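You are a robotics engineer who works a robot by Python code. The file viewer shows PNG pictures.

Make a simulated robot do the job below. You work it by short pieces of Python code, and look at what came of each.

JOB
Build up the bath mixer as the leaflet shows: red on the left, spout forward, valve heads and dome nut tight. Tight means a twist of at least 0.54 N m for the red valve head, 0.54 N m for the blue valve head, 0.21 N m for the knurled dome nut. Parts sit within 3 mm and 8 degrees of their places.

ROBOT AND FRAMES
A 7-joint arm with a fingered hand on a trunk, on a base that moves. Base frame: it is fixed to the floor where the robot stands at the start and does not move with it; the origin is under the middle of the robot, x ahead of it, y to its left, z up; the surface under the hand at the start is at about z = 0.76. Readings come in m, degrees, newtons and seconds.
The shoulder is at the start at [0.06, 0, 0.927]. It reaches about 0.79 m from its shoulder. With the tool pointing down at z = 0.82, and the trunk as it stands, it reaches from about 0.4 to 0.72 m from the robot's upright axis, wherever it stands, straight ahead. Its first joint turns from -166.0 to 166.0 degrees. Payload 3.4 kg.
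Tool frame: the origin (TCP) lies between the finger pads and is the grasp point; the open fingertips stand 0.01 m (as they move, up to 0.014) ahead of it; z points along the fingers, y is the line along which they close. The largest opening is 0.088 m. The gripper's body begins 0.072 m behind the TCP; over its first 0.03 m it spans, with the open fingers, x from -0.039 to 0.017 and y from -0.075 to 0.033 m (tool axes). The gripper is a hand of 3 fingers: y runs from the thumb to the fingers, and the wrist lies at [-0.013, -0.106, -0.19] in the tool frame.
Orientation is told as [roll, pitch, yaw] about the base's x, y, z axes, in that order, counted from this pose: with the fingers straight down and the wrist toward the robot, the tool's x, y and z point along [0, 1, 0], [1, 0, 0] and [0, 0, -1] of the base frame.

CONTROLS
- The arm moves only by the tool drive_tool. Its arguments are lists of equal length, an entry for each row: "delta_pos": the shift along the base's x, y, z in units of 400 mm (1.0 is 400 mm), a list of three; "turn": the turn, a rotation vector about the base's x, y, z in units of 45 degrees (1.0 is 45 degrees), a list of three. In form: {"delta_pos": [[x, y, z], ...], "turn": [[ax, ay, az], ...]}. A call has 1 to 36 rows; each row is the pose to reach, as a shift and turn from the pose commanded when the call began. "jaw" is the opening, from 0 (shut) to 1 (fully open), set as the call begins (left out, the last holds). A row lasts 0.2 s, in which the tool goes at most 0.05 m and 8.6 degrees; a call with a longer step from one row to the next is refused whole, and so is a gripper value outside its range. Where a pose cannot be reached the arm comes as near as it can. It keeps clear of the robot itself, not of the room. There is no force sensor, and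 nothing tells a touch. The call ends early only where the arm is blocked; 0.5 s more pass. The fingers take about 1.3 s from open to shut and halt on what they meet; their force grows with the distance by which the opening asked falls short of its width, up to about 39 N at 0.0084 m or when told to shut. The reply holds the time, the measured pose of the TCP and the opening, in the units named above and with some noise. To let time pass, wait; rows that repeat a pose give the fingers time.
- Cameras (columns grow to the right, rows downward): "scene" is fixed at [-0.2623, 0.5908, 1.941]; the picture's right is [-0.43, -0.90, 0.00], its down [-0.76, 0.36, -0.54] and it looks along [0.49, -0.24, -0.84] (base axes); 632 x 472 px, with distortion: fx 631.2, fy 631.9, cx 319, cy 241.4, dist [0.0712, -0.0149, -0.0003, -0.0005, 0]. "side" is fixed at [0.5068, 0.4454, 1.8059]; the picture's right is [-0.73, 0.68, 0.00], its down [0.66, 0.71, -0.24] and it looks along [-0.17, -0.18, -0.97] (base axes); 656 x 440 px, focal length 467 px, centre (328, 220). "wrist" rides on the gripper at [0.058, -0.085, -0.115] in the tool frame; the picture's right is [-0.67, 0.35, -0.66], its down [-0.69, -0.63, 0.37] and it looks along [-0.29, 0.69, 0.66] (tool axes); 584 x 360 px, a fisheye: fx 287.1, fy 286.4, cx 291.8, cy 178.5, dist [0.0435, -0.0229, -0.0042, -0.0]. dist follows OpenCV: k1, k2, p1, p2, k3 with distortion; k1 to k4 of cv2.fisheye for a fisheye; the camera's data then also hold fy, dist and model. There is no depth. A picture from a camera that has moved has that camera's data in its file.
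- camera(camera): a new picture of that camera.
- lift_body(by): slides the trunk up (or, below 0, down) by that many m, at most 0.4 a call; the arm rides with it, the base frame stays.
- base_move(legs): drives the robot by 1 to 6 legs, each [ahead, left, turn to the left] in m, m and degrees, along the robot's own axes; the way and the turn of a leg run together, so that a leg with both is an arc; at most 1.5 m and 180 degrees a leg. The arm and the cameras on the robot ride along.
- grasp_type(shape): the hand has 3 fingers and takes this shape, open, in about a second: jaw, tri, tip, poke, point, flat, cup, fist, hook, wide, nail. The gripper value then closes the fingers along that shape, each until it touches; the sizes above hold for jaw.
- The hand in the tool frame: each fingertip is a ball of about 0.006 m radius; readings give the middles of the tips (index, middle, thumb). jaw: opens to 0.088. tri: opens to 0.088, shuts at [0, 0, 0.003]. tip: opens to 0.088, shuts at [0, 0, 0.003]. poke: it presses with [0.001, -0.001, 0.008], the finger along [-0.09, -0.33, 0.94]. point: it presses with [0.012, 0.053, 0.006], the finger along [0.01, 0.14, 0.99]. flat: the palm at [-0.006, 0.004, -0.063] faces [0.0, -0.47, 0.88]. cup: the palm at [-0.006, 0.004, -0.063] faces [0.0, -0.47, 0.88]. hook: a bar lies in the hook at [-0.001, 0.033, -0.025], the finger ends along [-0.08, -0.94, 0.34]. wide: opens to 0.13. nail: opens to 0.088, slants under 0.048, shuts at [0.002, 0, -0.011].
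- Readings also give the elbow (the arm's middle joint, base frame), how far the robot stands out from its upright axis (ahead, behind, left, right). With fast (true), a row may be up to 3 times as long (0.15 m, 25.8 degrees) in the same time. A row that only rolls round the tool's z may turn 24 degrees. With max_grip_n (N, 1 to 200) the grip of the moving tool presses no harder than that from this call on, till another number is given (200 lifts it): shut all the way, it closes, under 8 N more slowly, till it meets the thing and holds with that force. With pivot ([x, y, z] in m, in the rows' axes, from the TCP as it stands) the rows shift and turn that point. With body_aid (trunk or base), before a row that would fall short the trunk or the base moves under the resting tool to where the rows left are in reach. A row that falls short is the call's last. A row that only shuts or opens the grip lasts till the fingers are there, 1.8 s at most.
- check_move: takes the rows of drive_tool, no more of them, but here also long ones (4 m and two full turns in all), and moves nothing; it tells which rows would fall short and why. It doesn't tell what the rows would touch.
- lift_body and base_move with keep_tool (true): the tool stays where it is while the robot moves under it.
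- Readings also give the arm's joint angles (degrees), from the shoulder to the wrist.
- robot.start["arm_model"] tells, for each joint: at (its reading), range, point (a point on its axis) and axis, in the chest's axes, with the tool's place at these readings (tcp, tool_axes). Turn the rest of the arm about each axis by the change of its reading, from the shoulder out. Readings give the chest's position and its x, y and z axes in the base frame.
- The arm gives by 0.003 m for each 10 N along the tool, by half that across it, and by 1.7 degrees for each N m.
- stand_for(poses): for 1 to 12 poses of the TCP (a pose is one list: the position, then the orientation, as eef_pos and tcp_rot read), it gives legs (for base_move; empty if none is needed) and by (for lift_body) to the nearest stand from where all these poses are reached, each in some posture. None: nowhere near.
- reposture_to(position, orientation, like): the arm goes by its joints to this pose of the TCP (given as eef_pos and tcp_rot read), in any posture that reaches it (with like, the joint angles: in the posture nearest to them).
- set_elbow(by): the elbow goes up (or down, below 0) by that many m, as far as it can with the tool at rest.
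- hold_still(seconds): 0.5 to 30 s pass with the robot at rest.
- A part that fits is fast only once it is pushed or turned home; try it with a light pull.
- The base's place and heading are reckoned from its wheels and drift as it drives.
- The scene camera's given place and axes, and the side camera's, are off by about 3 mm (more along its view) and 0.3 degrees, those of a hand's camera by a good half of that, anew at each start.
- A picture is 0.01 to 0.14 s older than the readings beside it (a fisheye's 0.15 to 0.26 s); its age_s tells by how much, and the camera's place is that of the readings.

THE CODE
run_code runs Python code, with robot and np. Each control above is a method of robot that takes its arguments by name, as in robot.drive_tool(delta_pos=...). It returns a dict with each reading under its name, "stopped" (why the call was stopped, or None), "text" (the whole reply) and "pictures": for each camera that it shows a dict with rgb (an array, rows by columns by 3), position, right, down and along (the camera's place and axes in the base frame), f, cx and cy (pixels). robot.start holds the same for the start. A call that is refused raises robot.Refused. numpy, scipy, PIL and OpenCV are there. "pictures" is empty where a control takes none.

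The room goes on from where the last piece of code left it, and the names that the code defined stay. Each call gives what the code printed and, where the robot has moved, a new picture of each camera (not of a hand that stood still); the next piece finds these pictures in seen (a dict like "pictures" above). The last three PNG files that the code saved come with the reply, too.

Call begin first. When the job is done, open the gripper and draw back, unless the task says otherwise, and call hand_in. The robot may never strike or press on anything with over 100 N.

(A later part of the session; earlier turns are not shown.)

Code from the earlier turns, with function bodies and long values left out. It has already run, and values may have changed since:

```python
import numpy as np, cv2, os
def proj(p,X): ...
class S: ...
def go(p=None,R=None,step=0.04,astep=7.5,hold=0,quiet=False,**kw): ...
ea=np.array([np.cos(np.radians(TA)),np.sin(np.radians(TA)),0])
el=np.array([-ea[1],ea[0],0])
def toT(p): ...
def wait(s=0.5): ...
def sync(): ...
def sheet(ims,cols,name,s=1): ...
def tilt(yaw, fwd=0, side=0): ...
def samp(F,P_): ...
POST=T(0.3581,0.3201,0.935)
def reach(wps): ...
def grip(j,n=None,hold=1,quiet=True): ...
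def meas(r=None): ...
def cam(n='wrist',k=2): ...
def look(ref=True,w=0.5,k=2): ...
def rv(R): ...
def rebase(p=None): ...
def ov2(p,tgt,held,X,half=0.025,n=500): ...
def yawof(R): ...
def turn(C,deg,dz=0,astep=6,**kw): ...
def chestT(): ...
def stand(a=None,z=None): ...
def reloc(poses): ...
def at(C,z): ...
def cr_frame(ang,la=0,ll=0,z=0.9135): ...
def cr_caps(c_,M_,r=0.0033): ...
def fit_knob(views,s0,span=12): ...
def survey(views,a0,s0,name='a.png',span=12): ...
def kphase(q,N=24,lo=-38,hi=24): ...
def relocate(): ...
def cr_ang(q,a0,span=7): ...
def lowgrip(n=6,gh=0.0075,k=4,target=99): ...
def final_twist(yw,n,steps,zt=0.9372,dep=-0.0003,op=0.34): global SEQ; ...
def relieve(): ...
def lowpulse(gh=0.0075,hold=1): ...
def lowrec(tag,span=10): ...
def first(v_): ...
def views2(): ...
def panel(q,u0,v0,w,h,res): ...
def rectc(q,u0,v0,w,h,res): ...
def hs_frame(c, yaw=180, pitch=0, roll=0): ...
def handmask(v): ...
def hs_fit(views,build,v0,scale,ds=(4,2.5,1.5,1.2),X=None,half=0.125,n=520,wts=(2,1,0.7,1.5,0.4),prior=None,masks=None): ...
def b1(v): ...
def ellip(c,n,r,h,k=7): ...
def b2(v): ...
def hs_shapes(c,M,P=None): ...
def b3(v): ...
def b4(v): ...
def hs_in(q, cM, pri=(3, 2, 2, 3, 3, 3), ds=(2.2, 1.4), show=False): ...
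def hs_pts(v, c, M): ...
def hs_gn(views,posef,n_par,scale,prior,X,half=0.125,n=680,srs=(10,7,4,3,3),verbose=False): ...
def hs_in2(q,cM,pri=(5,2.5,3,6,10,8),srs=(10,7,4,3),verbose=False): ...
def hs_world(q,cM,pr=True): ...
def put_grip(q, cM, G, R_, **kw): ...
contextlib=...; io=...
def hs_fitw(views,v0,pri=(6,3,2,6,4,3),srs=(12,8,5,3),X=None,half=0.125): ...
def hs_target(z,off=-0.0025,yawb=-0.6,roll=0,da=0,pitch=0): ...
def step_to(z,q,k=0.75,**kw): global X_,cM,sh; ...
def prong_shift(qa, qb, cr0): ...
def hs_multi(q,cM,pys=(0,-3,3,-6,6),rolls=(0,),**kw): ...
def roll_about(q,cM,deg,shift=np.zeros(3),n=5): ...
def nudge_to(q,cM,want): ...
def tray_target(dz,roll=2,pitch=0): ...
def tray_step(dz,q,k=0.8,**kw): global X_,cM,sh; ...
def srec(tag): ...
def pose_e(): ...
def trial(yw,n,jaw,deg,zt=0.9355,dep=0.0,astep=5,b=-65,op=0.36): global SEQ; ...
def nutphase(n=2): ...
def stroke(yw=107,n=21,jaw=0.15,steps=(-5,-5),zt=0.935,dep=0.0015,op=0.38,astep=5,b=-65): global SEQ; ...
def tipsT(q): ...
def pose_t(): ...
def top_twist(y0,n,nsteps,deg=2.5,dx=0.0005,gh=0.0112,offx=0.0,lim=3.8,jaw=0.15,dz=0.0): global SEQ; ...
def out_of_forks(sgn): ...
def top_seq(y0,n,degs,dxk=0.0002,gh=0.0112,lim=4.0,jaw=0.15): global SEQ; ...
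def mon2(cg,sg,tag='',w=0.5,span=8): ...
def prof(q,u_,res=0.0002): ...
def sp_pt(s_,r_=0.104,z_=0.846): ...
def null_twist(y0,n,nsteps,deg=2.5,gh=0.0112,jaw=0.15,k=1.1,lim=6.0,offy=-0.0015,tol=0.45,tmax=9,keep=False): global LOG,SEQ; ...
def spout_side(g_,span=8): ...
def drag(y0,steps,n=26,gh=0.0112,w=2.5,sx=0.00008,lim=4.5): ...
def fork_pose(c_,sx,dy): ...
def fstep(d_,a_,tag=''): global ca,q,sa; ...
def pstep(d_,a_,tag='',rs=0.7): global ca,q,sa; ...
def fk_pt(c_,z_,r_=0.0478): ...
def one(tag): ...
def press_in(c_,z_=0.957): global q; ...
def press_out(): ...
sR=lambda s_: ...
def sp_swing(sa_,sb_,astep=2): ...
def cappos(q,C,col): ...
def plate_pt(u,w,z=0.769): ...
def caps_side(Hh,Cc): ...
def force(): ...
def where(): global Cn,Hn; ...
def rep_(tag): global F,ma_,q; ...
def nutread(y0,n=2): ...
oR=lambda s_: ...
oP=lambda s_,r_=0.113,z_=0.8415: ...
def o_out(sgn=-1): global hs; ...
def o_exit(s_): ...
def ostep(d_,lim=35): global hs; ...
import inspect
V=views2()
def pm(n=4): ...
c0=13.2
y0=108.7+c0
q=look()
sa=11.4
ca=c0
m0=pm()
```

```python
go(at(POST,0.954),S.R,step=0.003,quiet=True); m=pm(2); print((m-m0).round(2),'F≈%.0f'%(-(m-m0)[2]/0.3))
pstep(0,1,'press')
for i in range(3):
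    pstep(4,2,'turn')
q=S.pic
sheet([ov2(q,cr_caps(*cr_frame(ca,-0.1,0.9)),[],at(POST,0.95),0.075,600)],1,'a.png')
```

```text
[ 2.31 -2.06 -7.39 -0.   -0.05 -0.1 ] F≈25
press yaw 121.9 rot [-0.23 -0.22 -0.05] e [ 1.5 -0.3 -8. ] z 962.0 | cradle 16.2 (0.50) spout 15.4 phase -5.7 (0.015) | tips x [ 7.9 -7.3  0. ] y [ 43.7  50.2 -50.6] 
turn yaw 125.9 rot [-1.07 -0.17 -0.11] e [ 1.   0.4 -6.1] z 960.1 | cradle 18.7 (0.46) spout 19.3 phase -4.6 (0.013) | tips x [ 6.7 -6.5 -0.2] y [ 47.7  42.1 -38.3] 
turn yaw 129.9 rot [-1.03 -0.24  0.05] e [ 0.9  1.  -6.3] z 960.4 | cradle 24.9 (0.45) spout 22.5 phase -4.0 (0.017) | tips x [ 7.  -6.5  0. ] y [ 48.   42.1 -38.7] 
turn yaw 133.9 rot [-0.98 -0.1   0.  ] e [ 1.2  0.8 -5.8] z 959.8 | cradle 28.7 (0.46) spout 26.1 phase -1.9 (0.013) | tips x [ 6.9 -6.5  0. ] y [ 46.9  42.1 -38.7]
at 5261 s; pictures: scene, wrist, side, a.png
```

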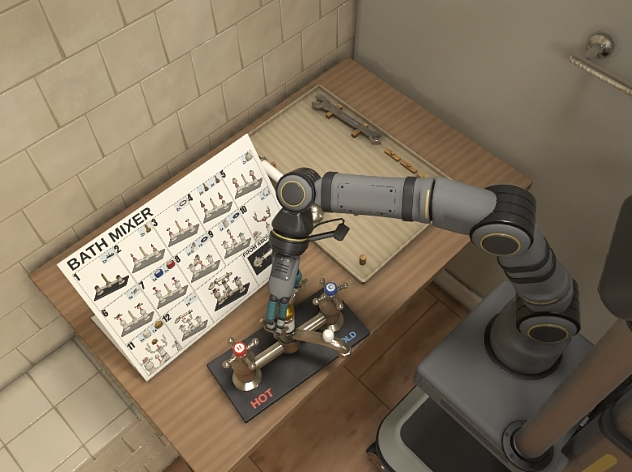

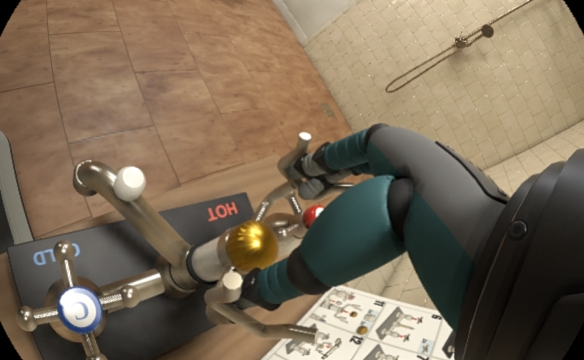

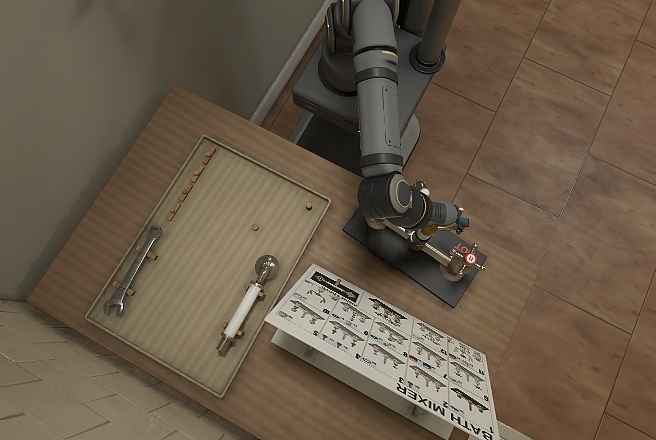

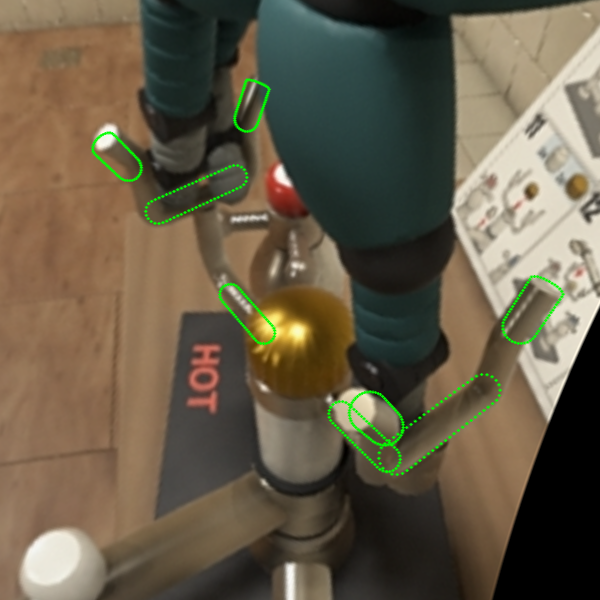

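```python
print(np.array(S.last['fingertips'])*1000)
for i in range(3):
    pstep(4,2,'turn',rs=0.85)
m=pm(2); print((m-m0).round(2),'F≈%.0f'%(-(m-m0)[2]/0.3))
```

```text
[[  6.9  46.9   2.3]
 [ -6.5  42.1   3.2]
 [  0.  -38.7   3. ]]
turn yaw 137.9 rot [-1.12  0.03  0.03] e [ 1.2  0.8 -5.5] z 959.5 | cradle 32.9 (0.45) spout 30.4 phase -0.6 (0.017) | tips x [ 6.9 -6.9  1.2] y [ 46.9  41.7 -38.4] 
turn yaw 141.9 rot [-0.86 -0.21  0.09] e [ 0.1  1.1 -5.9] z 960.0 | cradle 36.4 (0.45) spout 34.3 phase 1.4 (0.016) | tips x [ 6.9 -7.2  0. ] y [ 46.9  42.3 -39.5] 
turn yaw 145.9 rot [-0.88 -0.18  0.18] e [ 0.6  1.  -6.3] z 960.3 | cradle 37.2 (0.44) spout 38.3 phase 1.6 (0.014) | tips x [ 6.9 -7.2 -0.1] y [ 46.9  42.3 -39.2] 
[ 0.59  0.89 -6.13 -0.4  -0.    0.1 ] F≈20
at 5268 s; pictures: scene, wrist, side
```

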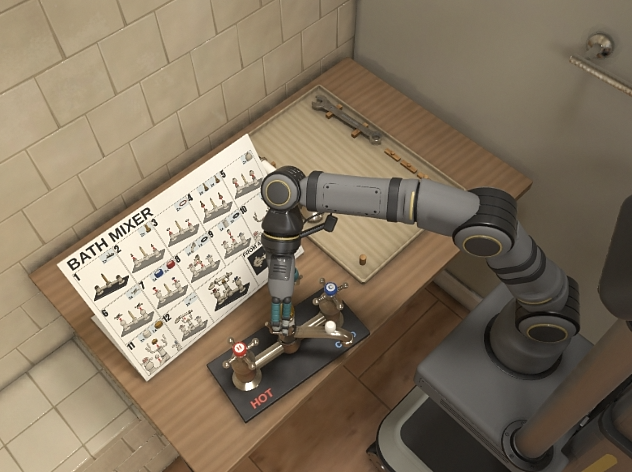

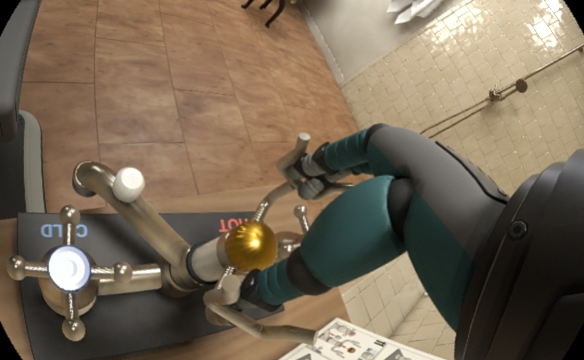

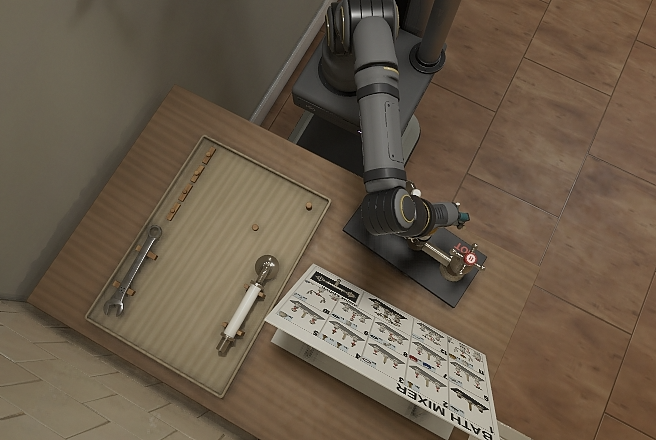

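```python
yw=yawof(S.R)
go(at(POST,0.9525),tilt(yw,2.0),step=0.003,quiet=True); m=pm(2); print((m-m0).round(2),'F≈%.0f'%(-(m-m0)[2]/0.3))
pstep(0,1,'press')
for i in range(2):
    pstep(4,2,'turn',rs=0.9)
print(np.array(S.last['fingertips'])*1000)
```

```text
[ 0.45  1.71 -7.24 -0.35 -0.13 -0.55] F≈24
press yaw 145.9 rot [-0.58 -0.29 -0.45] e [ 0.7  0.7 -6.4] z 958.9 | cradle 37.9 (0.45) spout 39.5 phase 1.6 (0.016) | tips x [ 6.8 -6.7  0.5] y [ 47.8  40.9 -38.1] 
turn yaw 149.9 rot [-1.37 -0.34  0.05] e [ 1.9  0.7 -5. ] z 957.6 | cradle 41.9 (0.47) spout 41.1 phase -4.0 (0.010) | tips x [ 6.8 -7.1  1.1] y [ 46.8  39.8 -38.6] 
turn yaw 153.9 rot [-1.51 -0.29  0.15] e [ 0.8  0.9 -5.6] z 958.1 | cradle 45.5 (0.44) spout 43.8 phase -2.9 (0.015) | tips x [ 6.8 -7.1  1.5] y [ 46.8  39.8 -38.5] 
[[  6.8  46.8   2.2]
 [ -7.1  39.8   2.9]
 [  1.5 -38.5   4.2]]
at 5274 s; pictures: scene, wrist, side
```

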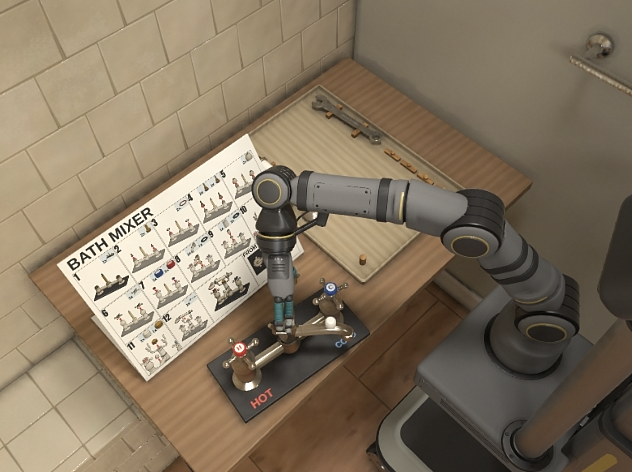

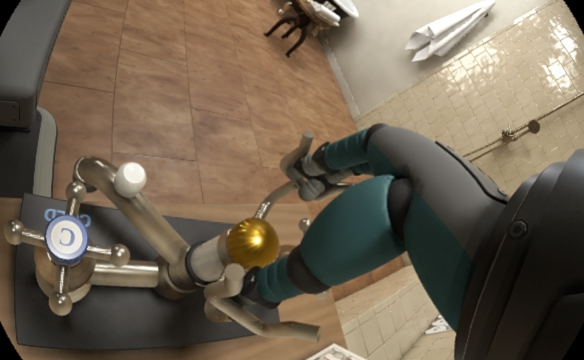

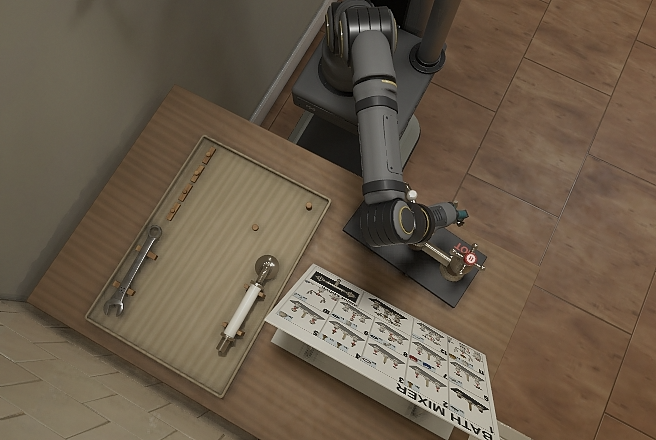

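```python
yw=yawof(S.R)
go(at(POST,0.9605),tilt(yw,1.2),step=0.003,quiet=True); print((np.array(S.last['fingertips'])*1000).round(1).tolist())
go(at(POST,0.966),tilt(yw,1.2),step=0.003,quiet=True); print((np.array(S.last['fingertips'])*1000).round(1).tolist())
go(at(POST,0.972),tilt(yw),step=0.003,quiet=True); print((np.array(S.last['fingertips'])*1000).round(1).tolist())
go(at(POST,1.018),S.R,step=0.015,quiet=True); grip(0.42,n=15)
V=views2(); print(survey(V,47,46)); print([ (round(kphase(v)[0],1),round(kphase(v)[1],3)) for v in V])
```

```text
[[6.8, 46.8, 2.2], [-7.2, 43.3, 3.1], [0.0, -41.5, 3.9]]
[[6.8, 46.8, 2.2], [-7.0, 47.6, 2.8], [-0.1, -47.8, 1.6]]
[[6.8, 46.8, 2.2], [-7.0, 47.6, 2.8], [-0.1, -49.4, 2.3]]
cradle ang 46.5 lean a 0.4 l -0.6 score 0.42
spout ang 47.5 r 79.9 knob z 882.6 score 0.41
(array([46.4657,  0.3582, -0.6197]), np.float64(47.51461584672735), array([0.1898, 0.3539, 0.8826]))
[(np.float64(-7.3), np.float64(0.008)), (np.float64(6.4), np.float64(0.009))]
at 5286 s; pictures: scene, wrist, side, a.png
```

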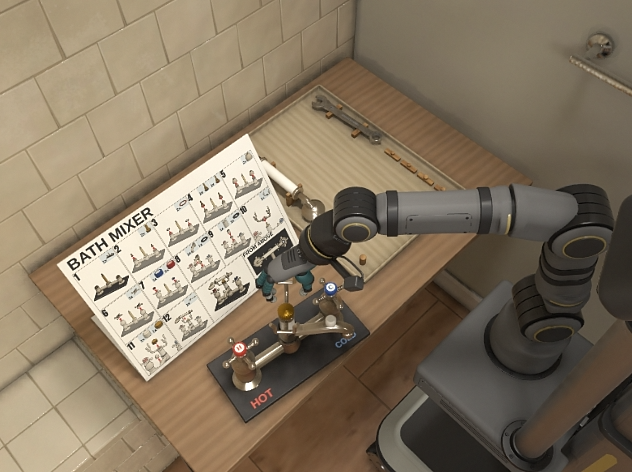

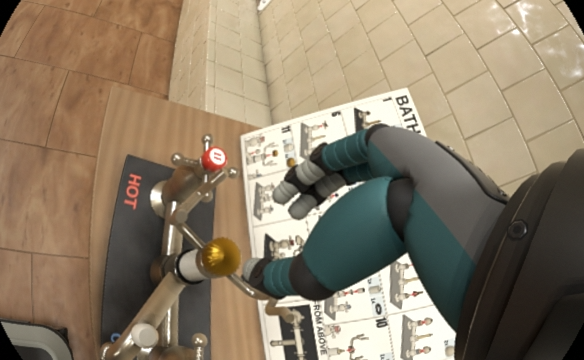

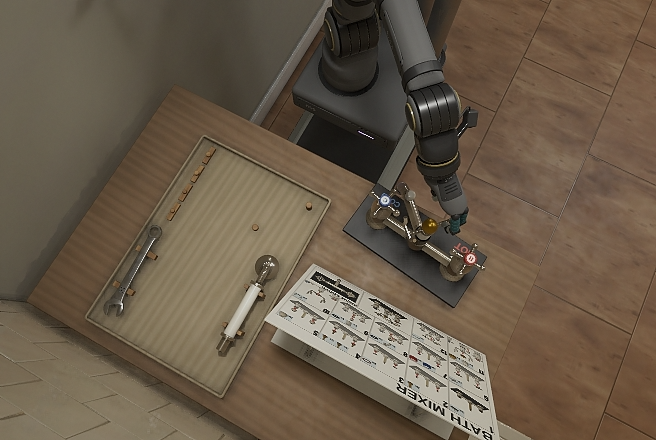

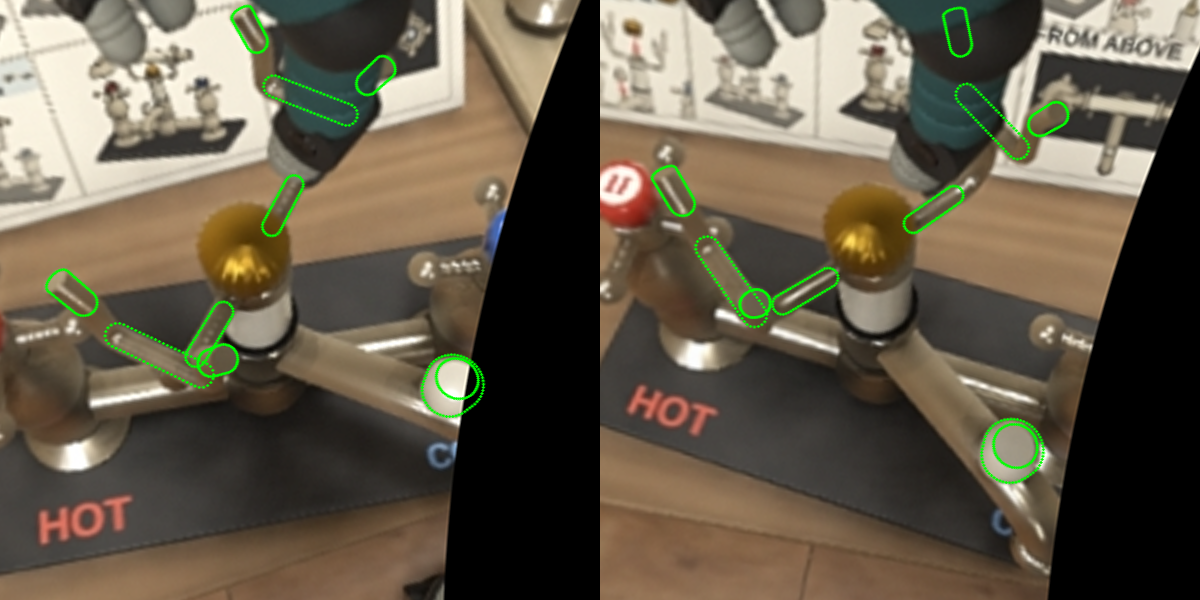

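```python
c0=46.5; y0=108.7+c0-180
print(reach([(at(POST,1.018),tilt(20)),(at(POST,1.005),tilt(y0,1.0)),(at(POST,0.955),tilt(y0,1.0)),(at(POST,0.955),tilt(y0+25,1.0)),(at(POST,0.955),tilt(y0+50,1.0))]))
go(at(POST,1.018),tilt(30),quiet=True); grip(0.96,n=200); q=look(); rebase(q)
go(at(POST,1.012),tilt(y0,1.0),quiet=True); q=look(); print(q['nlm'],q['rms'],(q['tool'][0]-S.p)*1000)
if q['nlm']>15: rebase(q)
go(at(POST,0.990),tilt(y0,1.0),step=0.01,quiet=True); q=look(); print(q['nlm'],q['rms'],(q['tool'][0]-S.p)*1000)
if q['nlm']>15: rebase(q)
go(at(POST,0.970),tilt(y0,1.0),step=0.01,quiet=True)
def pst(d_,a_,tag='',rs=0.9,off=180):
    global ca,sa,q
    if d_: turn(at(POST,0),d_,astep=a_)
    q=look(k=3); e_=S.R.T@(q['tool'][0]-S.p)*1000; r_=S.R.T@rv(q['tool'][1]@S.R.T); ft=np.array(S.last['fingertips'])*1000
    with contextlib.redirect_stdout(io.StringIO()): sa,_=fit_knob([q],sa+rs*d_,max(4,abs(d_)*0.8))
    ca,cs_=cr_ang(q,yawof(S.R)-108.7+off,6); ph,am,_=kphase(q)
    print(tag,'yaw %.1f lm %d rot %s e %s z %.1f | cradle %.1f (%.2f) spout %.1f phase %.1f (%.3f) | tips x %s y %s'%(yawof(S.R),q['nlm'],r_.round(2),e_.round(1),q['tool'][0][2]*1000,ca,cs_,sa,ph,am,ft[:,0].round(1),ft[:,1].round(1)),S.last['stopped'] or '')
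sa=47.5
pst(0,1,'in'); m0=pm(3); print(m0.round(2))
```

```text
(True, 'every row is in reach\nfingertips at the last pose, as now bent (base frame): [[0.238, 0.445, 0.953], [0.244, 0.432, 0.953], [0.196, 0.417, 0.953]]')
134 0.053752952748581606 [-1.1021  1.9686  0.4166]
114 0.0552695600187434 [0.0849 0.3641 0.4042]
in yaw -24.8 lm 101 rot [ 0.16 -0.06 -0.1 ] e [-0.4 -0.2  0.9] z 969.1 | cradle 47.5 (0.46) spout 47.2 phase 2.7 (0.024) | tips x [ 6.9 -7.1  0.3] y [ 48.4  47.4 -49.3] 
[-1.71  1.55  1.21  0.2   0.1  -0.19]
at 5301 s; pictures: scene, wrist, side
```

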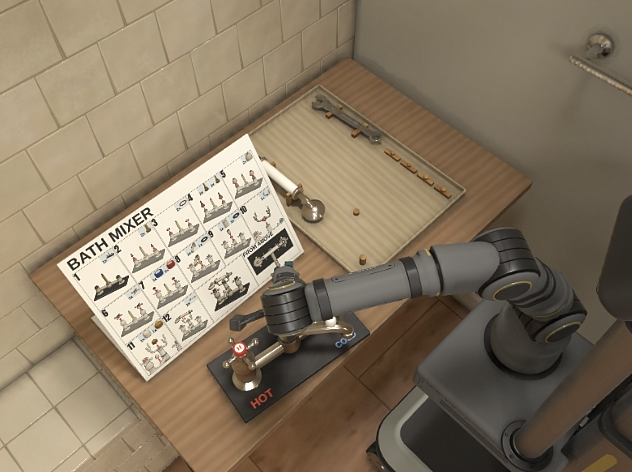

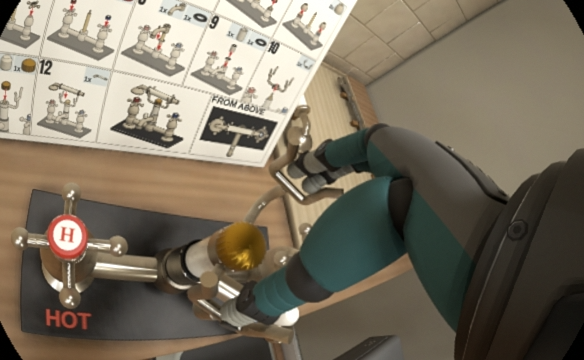

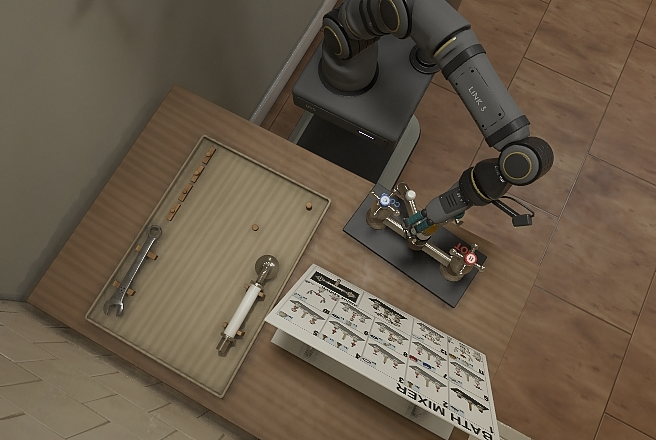

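```python
for z_ in [0.962,0.9585,0.956]:
    go(at(POST,z_),S.R,step=0.003,quiet=True); m=pm(2); ft=np.array(S.last['fingertips'])*1000
    print(z_,(m-m0).round(2),'F≈%.0f'%(-(m-m0)[2]/0.3),ft.round(1).tolist())
pst(0,1,'press')
for i in range(3): pst(4,2,'turn')
```

```text
0.962 [-0.97  0.31 -2.09  0.2  -0.05  0.1 ] F≈7 [[7.6, 46.8, 3.2], [-7.1, 47.4, 2.9], [0.3, -49.3, 1.7]]
0.9585 [-0.14  0.97 -4.68 -0.15  0.2  -0.05] F≈16 [[7.4, 46.9, 2.9], [-6.3, 48.3, 3.1], [0.0, -49.1, 0.7]]
0.956 [-1.14  0.16 -7.65 -0.25  0.4   0.1 ] F≈25 [[7.1, 48.1, 3.1], [-6.5, 49.5, 3.2], [0.5, -49.6, 1.1]]
press yaw -24.8 lm 100 rot [-0.31  0.49 -0.08] e [-1.3  0.2 -6. ] z 962.0 | cradle 46.5 (0.43) spout 47.2 phase 2.8 (0.023) | tips x [ 7.1 -6.5  0.5] y [ 48.1  49.5 -49.6] 
turn yaw -20.8 lm 107 rot [-0.07  0.57 -0.15] e [-1.8  0.2 -5.9] z 961.9 | cradle 49.2 (0.43) spout 50.8 phase 2.7 (0.023) | tips x [ 6.2 -6.5  0.5] y [ 46.5  49.5 -49.6] 
turn yaw -16.8 lm 117 rot [ 0.05  0.3  -0.15] e [-1.5  0.  -6. ] z 962.0 | cradle 53.7 (0.46) spout 53.7 phase 4.4 (0.024) | tips x [ 6.3 -6.5  0.5] y [ 48.   49.5 -49.6] 
turn yaw -12.8 lm 118 rot [-0.1   0.32 -0.24] e [-1.2 -0.2 -5.4] z 961.4 | cradle 56.7 (0.43) spout 59.3 phase 4.2 (0.019) | tips x [ 7.1 -6.5  0.5] y [ 47.3  49.5 -49.6]
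at 5320 s; pictures: scene, wrist, side
```

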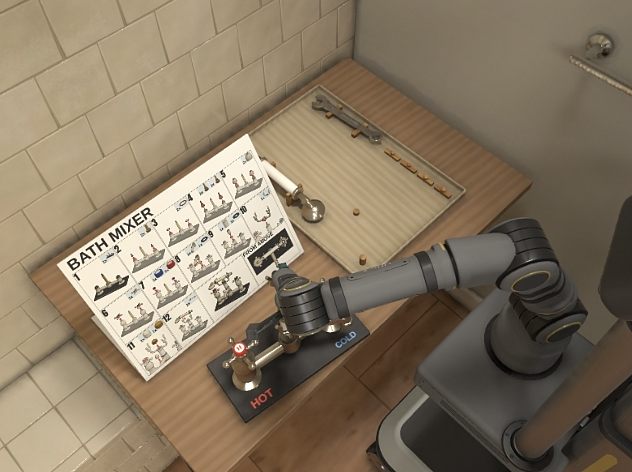

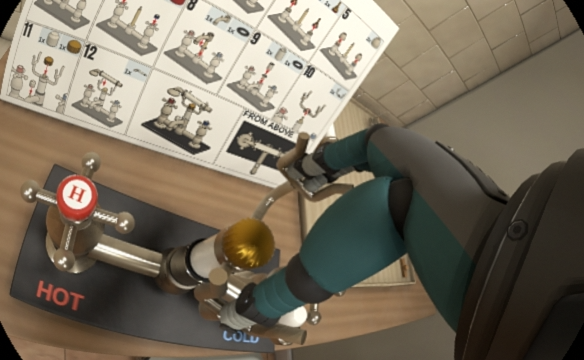

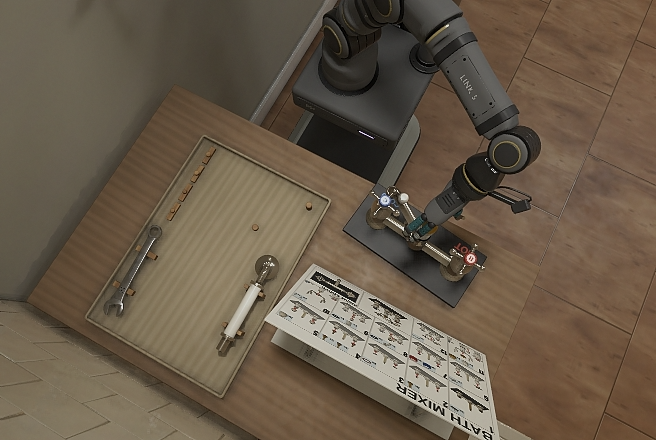

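```python
for i in range(4):
    pst(3,1.5,'turn',rs=0.6)
    print('   MA %.1f'%where() if False else '',end='')
```

```text
turn yaw -9.8 lm 125 rot [-0.07  0.22 -0.2 ] e [-1.7 -0.7 -4.9] z 960.9 | cradle 58.5 (0.44) spout 60.3 phase 4.5 (0.018) | tips x [ 6.5 -6.5  0.5] y [ 47.7  49.5 -49.6] 
turn yaw -6.8 lm 126 rot [-0.11  0.3  -0.14] e [-1.3 -0.8 -5.2] z 961.2 | cradle 61.2 (0.43) spout 63.7 phase 4.4 (0.020) | tips x [ 6.5 -6.4  0.5] y [ 47.7  49.4 -49.6] 
turn yaw -3.8 lm 124 rot [-0.07  0.27 -0.02] e [-2.3 -0.8 -5.4] z 961.3 | cradle 70.7 (0.44) spout 67.0 phase 4.2 (0.017) | tips x [ 6.9 -6.3  0.5] y [ 46.9  48.4 -49.6] 
turn yaw -0.8 lm 127 rot [-0.22  0.49 -0.18] e [-2.1 -0.4 -5. ] z 960.9 | cradle 76.5 (0.45) spout 70.5 phase 3.0 (0.019) | tips x [ 6.9 -6.3  0.5] y [ 46.9  48.4 -49.6] 
at 5335 s; pictures: scene, wrist, side
```

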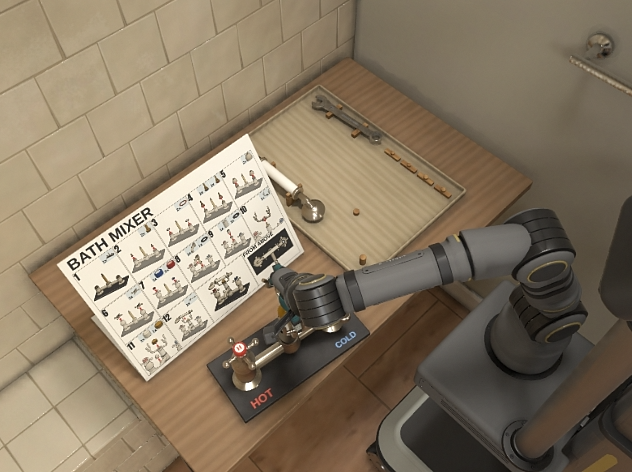

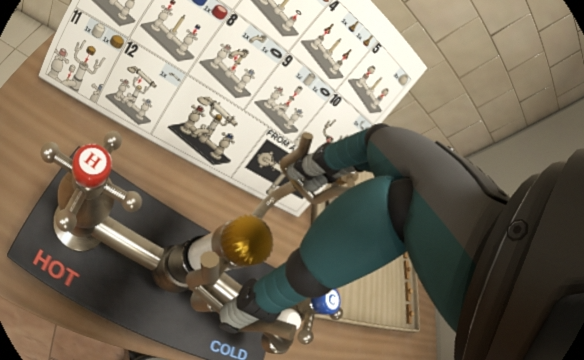

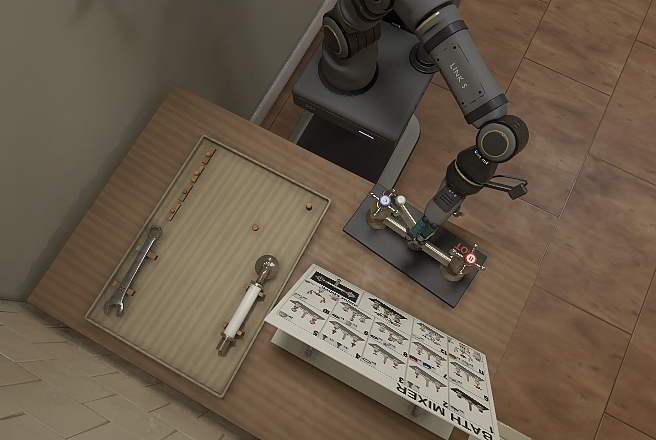

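```python
sa=63
for i in range(5):
    pst(5,2.5,'turn',rs=0.0); sa=63
    ft=np.array(S.last['fingertips'])*1000
    if abs(ft[2,1])<44 or S.last['stopped']: break
```

```text
turn yaw 4.2 lm 126 rot [-0.17  0.27 -0.17] e [-2. -0. -6.] z 962.0 | cradle 73.2 (0.43) spout 63.0 phase 7.0 (0.012) | tips x [ 7.  -6.6  0. ] y [ 45.5  47.  -46.5] 
turn yaw 9.2 lm 119 rot [-0.42  0.26 -0.24] e [-2.3 -0.  -7.1] z 963.1 | cradle 77.2 (0.43) spout 63.2 phase 6.7 (0.013) | tips x [ 7.  -6.8 -1. ] y [ 42.8  46.1 -46.3] 
turn yaw 14.2 lm 116 rot [-0.26  0.42  0.  ] e [-2.8  0.  -6.8] z 962.8 | cradle 81.5 (0.40) spout 63.3 phase 6.6 (0.010) | tips x [ 7.  -7.3 -0.8] y [ 43.   46.1 -44.9] 
turn yaw 19.2 lm 111 rot [-0.31  0.41 -0.16] e [-2.5 -0.8 -6.8] z 962.8 | cradle 86.7 (0.44) spout 64.8 phase 6.8 (0.007) | tips x [ 7.6 -7.4 -1.1] y [ 45.6  47.4 -46.5] 
turn yaw 24.2 lm 105 rot [-0.35  0.59 -0.3 ] e [-2.6 -0.5 -6.6] z 962.6 | cradle 91.7 (0.42) spout 64.8 phase 6.9 (0.011) | tips x [ 7.  -6.5 -1.1] y [ 40.2  46.5 -46.5]
at 5356 s; pictures: scene, wrist, side
```

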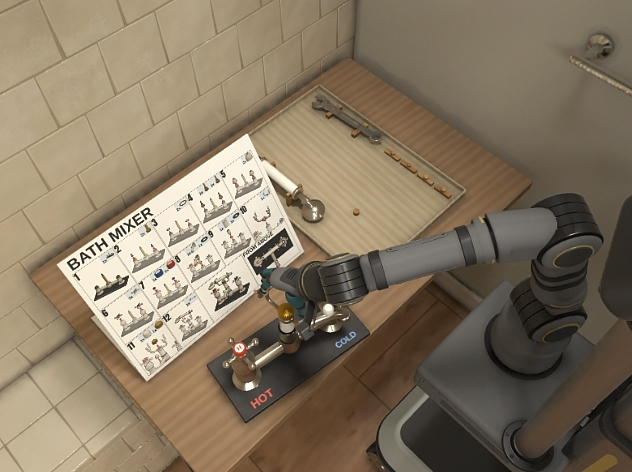

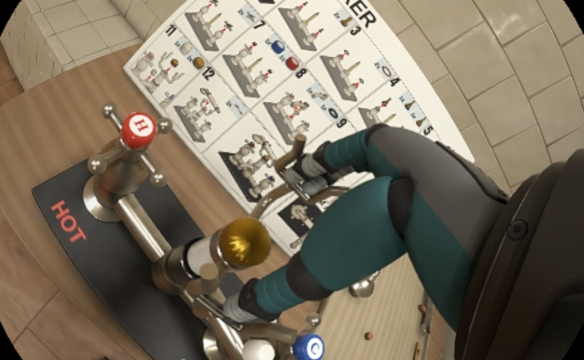

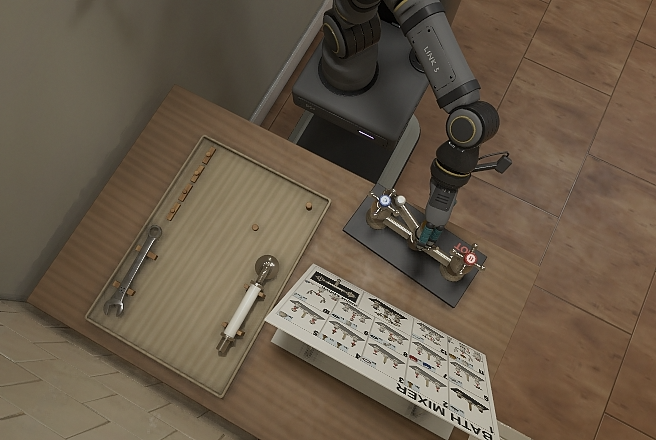

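```python
for i in range(6):
    pst(5,2.5,'turn',rs=0.0); sa=63.5
    ft=np.array(S.last['fingertips'])*1000
    if abs(ft[2,1])<42 or ft[1,1]<41 or S.last['stopped']: break
```

```text
turn yaw 29.2 lm 104 rot [-0.36  0.33 -0.2 ] e [-1.6 -2.1 -6.3] z 962.3 | cradle 97.2 (0.46) spout 67.2 phase -7.3 (0.013) | tips x [ 6.3 -6.4 -1.4] y [ 47.   44.9 -49.4] 
turn yaw 34.2 lm 102 rot [-0.2   0.38 -0.28] e [-1.9 -2.  -6.3] z 962.3 | cradle 104.7 (0.44) spout 67.0 phase -5.1 (0.016) | tips x [ 6.3 -6.4 -1.4] y [ 47.   44.9 -49.4] 
turn yaw 39.2 lm 99 rot [-0.12  0.42 -0.25] e [-2.4 -1.6 -6.9] z 962.8 | cradle 108.7 (0.43) spout 66.3 phase -5.8 (0.015) | tips x [ 6.3 -6.4 -1.7] y [ 47.   44.9 -48. ] 
turn yaw 44.2 lm 97 rot [-0.2   0.23 -0.41] e [-1.8 -2.4 -6.2] z 962.1 | cradle 113.7 (0.43) spout 66.2 phase -5.4 (0.012) | tips x [ 7.  -6.4 -1.4] y [ 47.1  44.9 -48.8] 
turn yaw 49.2 lm 95 rot [-0.17  0.33 -0.24] e [-2.1 -1.9 -6.5] z 962.5 | cradle 118.0 (0.45) spout 64.5 phase -4.9 (0.007) | tips x [ 7.5 -6.4  0.9] y [ 45.4  44.9 -48.5] 
turn yaw 54.2 lm 91 rot [-0.24  0.37  0.04] e [-3.  -1.8 -6.4] z 962.4 | cradle 121.5 (0.43) spout 65.6 phase -5.9 (0.008) | tips x [ 6.6 -6.2  0.5] y [ 45.9  45.1 -47.7]
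at 5373 s; pictures: scene, wrist, side
```

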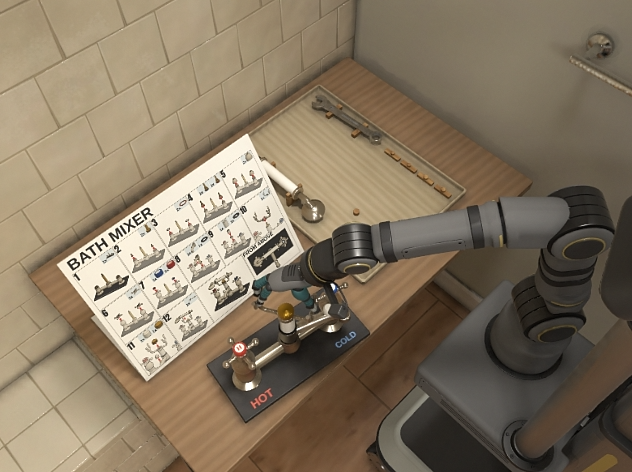

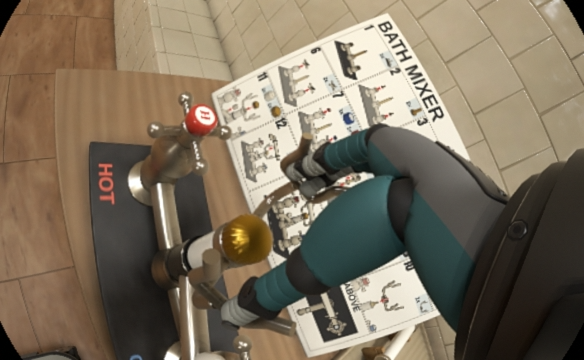

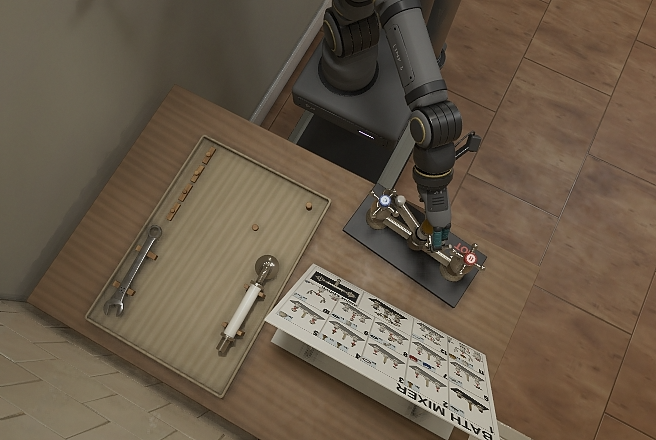

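```python
p=cam('side',k=2) if 'camera' in inspect.signature(cam).parameters or True else None
uv=np.array(proj(p,sp_pt(63.5,0.080,0.893)[None])).ravel(); print(uv)
from PIL import Image
x0,y0_=int(uv[0])-30,int(uv[1])-30
Image.fromarray(np.clip(p['rgb'],0,255).astype(np.uint8)[y0_:y0_+90,x0:x0+120]).resize((960,720),Image.BICUBIC).save('a.png')
```

```text
[400.9416 198.0884]
at 5373 s; pictures: a.png
```

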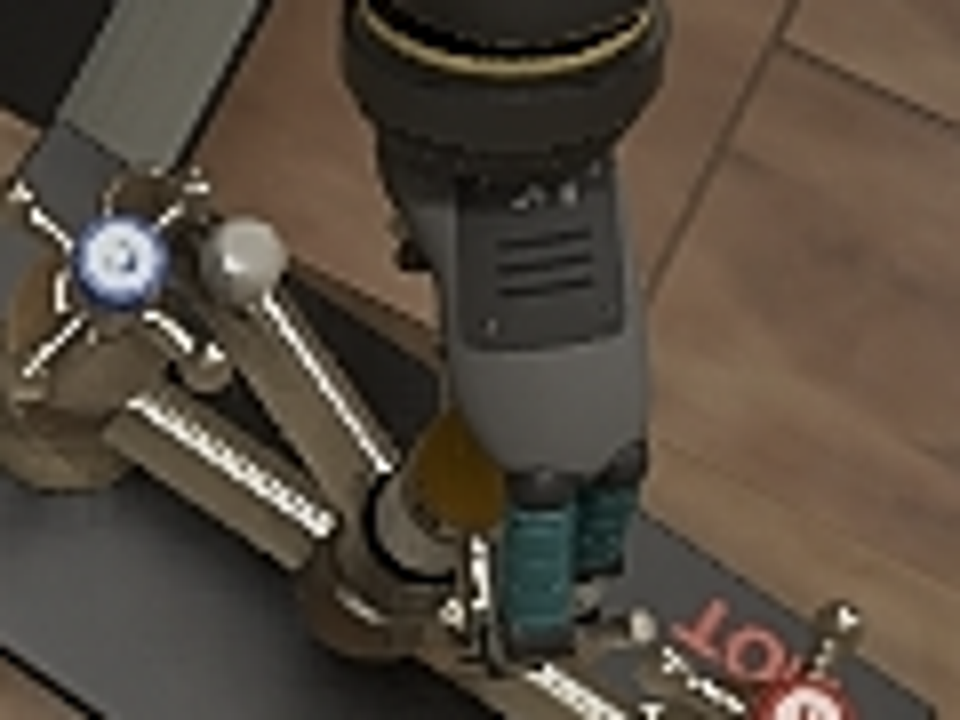

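```python
KB=np.array([-1.0,1.9])
def knob_side(s0,span=12,p=None):
    p=p or cam('side',k=2); g_=np.minimum(p['rgb'].astype(np.float32).min(-1),150)
    th=np.linspace(0,2*np.pi,32,endpoint=False); cs_=np.c_[np.cos(th),np.sin(th)]
    A_=np.arange(s0-span,s0+span+.01,0.25); sc_=[]
    for a_ in A_:
        uv=np.array(proj(p,sp_pt(a_,0.080,0.893)[None])).ravel()+KB
        sc_.append(np.tanh((samp(g_,uv+3.6*cs_)-samp(g_,uv+6.3*cs_))/40).mean())
    sc_=np.array(sc_); return A_[sc_.argmax()],sc_.max()
print(knob_side(63.5))
def pst2(d_,a_,tag='',rs=0.9,off=180):
    global ca,sa,q
    if d_: turn(at(POST,0),d_,astep=a_)
    q=look(k=3); e_=S.R.T@(q['tool'][0]-S.p)*1000; r_=S.R.T@rv(q['tool'][1]@S.R.T); ft=np.array(S.last['fingertips'])*1000
    s1,k1=knob_side(sa+rs*d_,max(5,abs(d_)*0.9))
    with contextlib.redirect_stdout(io.StringIO()): s2,_=fit_knob([q],sa+rs*d_,max(4,abs(d_)*0.8))
    sa=s1 if k1>0.5 else s2
    ca,cs_=cr_ang(q,yawof(S.R)-108.7+off,7); ph,am,_=kphase(q)
    print(tag,'yaw %.1f lm %d rot %s e %s z %.1f | cradle %.1f (%.2f) spout side %.1f (%.2f) wrist %.1f phase %.1f (%.3f) | tips x %s y %s'%(yawof(S.R),q['nlm'],r_.round(2),e_.round(1),q['tool'][0][2]*1000,ca,cs_,s1,k1,s2,ph,am,ft[:,0].round(1),ft[:,1].round(1)),S.last['stopped'] or '')
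    return ft
sa=63.5
for i in range(8):
    ft=pst2(-5,2.5,'cw',rs=0.6)
    if abs(ft[2,1])<42 or ft[1,1]<40 or S.last['stopped']: break
```

```text
(np.float64(61.5), np.float32(0.86856127))
cw yaw 49.2 lm 96 rot [-0.2   0.38 -0.35] e [-2.  -1.3 -6.7] z 962.7 | cradle 117.2 (0.44) spout side 61.5 (0.90) wrist 64.7 phase -4.1 (0.015) | tips x [ 7.2 -6.2 -1.5] y [ 47.3  45.1 -48. ] 
cw yaw 44.2 lm 97 rot [-0.1   0.41 -0.49] e [-1.3 -1.4 -6.8] z 962.8 | cradle 113.7 (0.47) spout side 59.5 (0.89) wrist 62.9 phase -4.6 (0.017) | tips x [ 7.2 -6.7  0.2] y [ 47.3  45.1 -48.2] 
cw yaw 39.2 lm 100 rot [-0.43  0.01 -0.35] e [-1.9 -2.1 -6.7] z 962.7 | cradle 108.7 (0.49) spout side 55.0 (0.81) wrist 57.4 phase -3.3 (0.013) | tips x [ 7.2 -7.  -0.1] y [ 47.3  45.1 -49.1] 
cw yaw 34.2 lm 103 rot [-0.41  0.18 -0.5 ] e [-1.8 -1.8 -6.4] z 962.4 | cradle 103.5 (0.47) spout side 51.0 (0.80) wrist 54.7 phase -4.6 (0.017) | tips x [ 7.2 -6.5 -0.1] y [ 47.3  45.4 -49.1] 
cw yaw 29.2 lm 104 rot [-0.18  0.22 -0.38] e [-1.5 -1.4 -6.5] z 962.5 | cradle 98.2 (0.46) spout side 45.0 (0.82) wrist 48.2 phase -3.6 (0.016) | tips x [ 7.2 -6.5  0.6] y [ 47.3  45.2 -47.5] 
cw yaw 24.2 lm 105 rot [-0.16  0.34 -0.51] e [-0.9 -1.5 -6.4] z 962.4 | cradle 94.5 (0.46) spout side 42.2 (0.83) wrist 45.1 phase -3.0 (0.017) | tips x [ 7.2 -6.5 -0.9] y [ 47.3  44.3 -47.5] 
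cw yaw 19.2 lm 110 rot [-0.23  0.6  -0.47] e [-0.9 -1.5 -6.4] z 962.4 | cradle 90.0 (0.46) spout side 38.8 (0.80) wrist 40.8 phase -3.6 (0.014) | tips x [ 7.2 -6.8 -0.4] y [ 47.3  45.4 -48.8] 
cw yaw 14.2 lm 115 rot [-0.13  0.6  -0.41] e [-1.1 -1.6 -6.4] z 962.4 | cradle 84.5 (0.47) spout side 34.5 (0.80) wrist 35.9 phase -2.6 (0.016) | tips x [ 7.2 -6.5 -0.1] y [ 47.3  44.1 -48.3]
at 5403 s; pictures: scene, wrist, side
```

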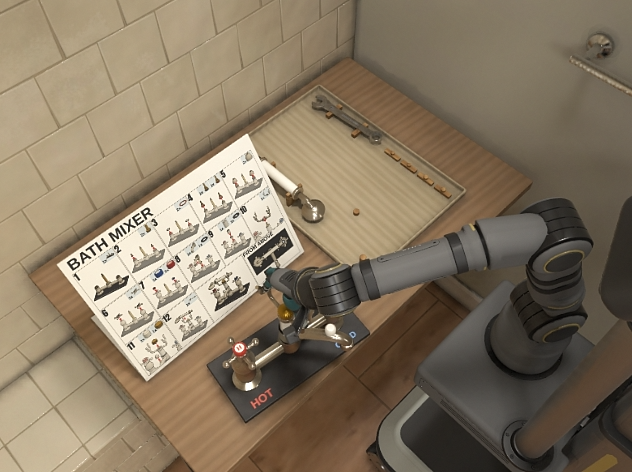

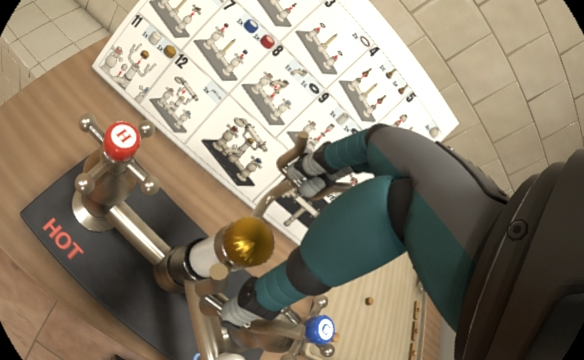

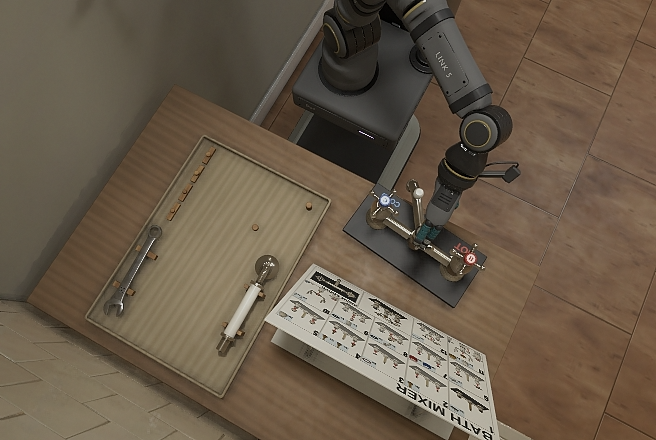

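```python
yw=yawof(S.R)
go(at(POST,0.9575),tilt(yw,-1.0),step=0.003,quiet=True); pst2(0,1,'unbal')
for i in range(3):
    ft=pst2(-4,2,'cw',rs=0.7)
    if abs(ft[2,1])<42 or ft[1,1]<40 or S.last['stopped']: break
```

```text
unbal yaw 14.2 lm 116 rot [-0.56  0.17 -0.49] e [-1.6 -1.  -5.9] z 963.4 | cradle 83.2 (0.43) spout side 33.8 (0.78) wrist 35.4 phase 0.1 (0.012) | tips x [ 7.2 -6.5  0.3] y [ 47.3  44.1 -46.4] 
cw yaw 10.2 lm 117 rot [-0.52  0.09 -0.6 ] e [-1.5 -1.  -5.8] z 963.3 | cradle 79.5 (0.42) spout side 30.2 (0.80) wrist 32.6 phase 0.2 (0.017) | tips x [ 7.2 -6.5  0.4] y [ 47.3  44.1 -48.2] 
cw yaw 6.2 lm 117 rot [-0.4   0.27 -0.56] e [-1.2 -1.  -5.7] z 963.2 | cradle 83.0 (0.42) spout side 25.9 (0.82) wrist 27.4 phase -0.0 (0.019) | tips x [ 7.2 -6.5  0.4] y [ 47.3  44.1 -48.2] 
cw yaw 2.2 lm 123 rot [-0.63  0.27 -0.46] e [-2.  -0.8 -5.7] z 963.3 | cradle 79.2 (0.43) spout side 23.1 (0.83) wrist 22.5 phase 0.1 (0.015) | tips x [ 7.2 -6.5  0.4] y [ 47.3  44.1 -48.2]
at 5421 s; pictures: scene, wrist, side
```

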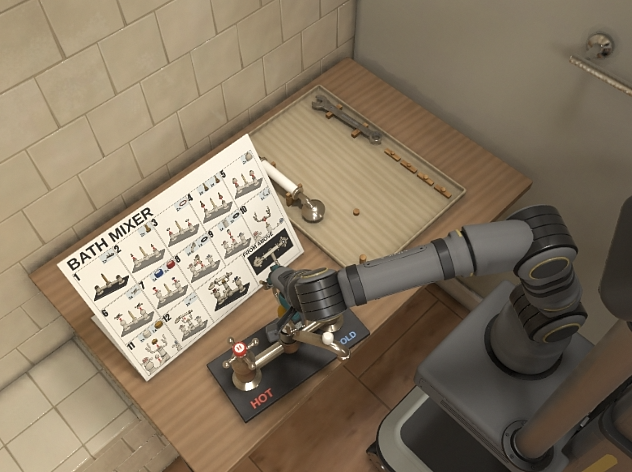

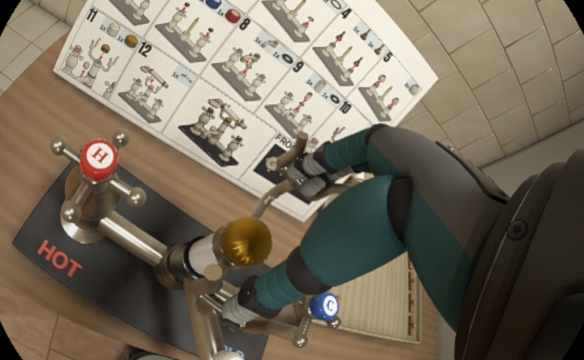

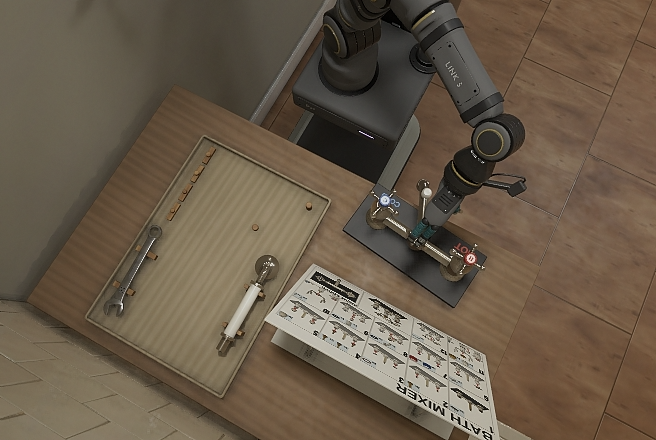

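```python
yw=yawof(S.R)
go(at(POST,0.965),tilt(yw,0),step=0.003,quiet=True); go(at(POST,0.972),tilt(yw,0),step=0.003,quiet=True)
q=look(); rebase(q); go(at(POST,0.972),tilt(yw,0),quiet=True)
pst2(0,1,'free')
go(at(POST,0.972)+tilt(yw)@np.array([0.003,0,0]),tilt(yw-3.6),quiet=True); pst2(0,1,'off',off=186)
for i in range(7):
    ft=pst2(-5,2.5,'cw',rs=0.3,off=187)
    if S.last['stopped']: break
```

```text
free yaw 2.2 lm 127 rot [-0.02  0.44  0.12] e [-0.7  0.3 -0.5] z 972.5 | cradle 80.5 (0.41) spout side 23.1 (0.82) wrist 27.0 phase 0.8 (0.015) | tips x [ 7.2 -7.5  0.6] y [ 47.3  47.4 -48.3] 
off yaw -1.4 lm 128 rot [-0.1   0.38 -0.02] e [-0.4 -0.7  0.1] z 971.9 | cradle 71.6 (0.45) spout side 22.3 (0.84) wrist 21.2 phase 0.5 (0.017) | tips x [ 7.2 -7.5  0.6] y [ 47.3  47.4 -48.3] 
cw yaw -6.4 lm 132 rot [-0.21  0.31  0.02] e [0.  0.1 0.7] z 971.3 | cradle 68.9 (0.44) spout side 20.8 (0.85) wrist 20.9 phase -0.8 (0.017) | tips x [ 7.2 -7.5  0.6] y [ 47.3  47.4 -48.3] 
cw yaw -11.4 lm 127 rot [0.06 0.35 0.04] e [-0.2 -0.4  0.7] z 971.3 | cradle 64.4 (0.44) spout side 18.8 (0.84) wrist 20.2 phase -4.1 (0.019) | tips x [ 7.2 -7.5  0.6] y [ 47.3  47.4 -48.3] 
cw yaw -16.4 lm 123 rot [-0.05  0.25  0.08] e [ 0.5 -1.   0.8] z 971.2 | cradle 58.9 (0.46) spout side 16.8 (0.85) wrist 19.7 phase 7.1 (0.014) | tips x [ 7.2 -7.5 -0.8] y [ 47.3  47.4 -48. ] 
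cw yaw -21.4 lm 115 rot [-0.19  0.17  0.06] e [ 0.3 -0.4 -0. ] z 972.0 | cradle 54.4 (0.47) spout side 13.8 (0.82) wrist 16.9 phase 5.2 (0.014) | tips x [ 7.2 -7.5  0.2] y [ 47.3  47.4 -47.9] 
cw yaw -26.4 lm 101 rot [0.25 0.1  0.05] e [ 0.5 -0.9 -0. ] z 972.0 | cradle 49.9 (0.49) spout side 12.8 (0.87) wrist 14.7 phase 1.3 (0.014) | tips x [ 7.2 -7.5  0. ] y [ 47.3  47.4 -47.5] 
cw yaw -31.4 lm 91 rot [0.12 0.13 0.1 ] e [ 1.2 -0.6 -0.5] z 972.5 | cradle 44.9 (0.51) spout side 11.3 (0.85) wrist 8.4 phase -1.2 (0.019) | tips x [ 7.2 -7.5 -0.4] y [ 47.3  47.4 -48.2] 
cw yaw -36.4 lm 86 rot [ 0.05  0.11 -0.  ] e [ 1.  -0.9  0.6] z 971.4 | cradle 39.9 (0.53) spout side 6.1 (0.69) wrist 10.9 phase -5.5 (0.016) | tips x [ 7.2 -7.5 -0.4] y [ 47.3  47.4 -48.2]
at 5435 s; pictures: scene, wrist, side
```

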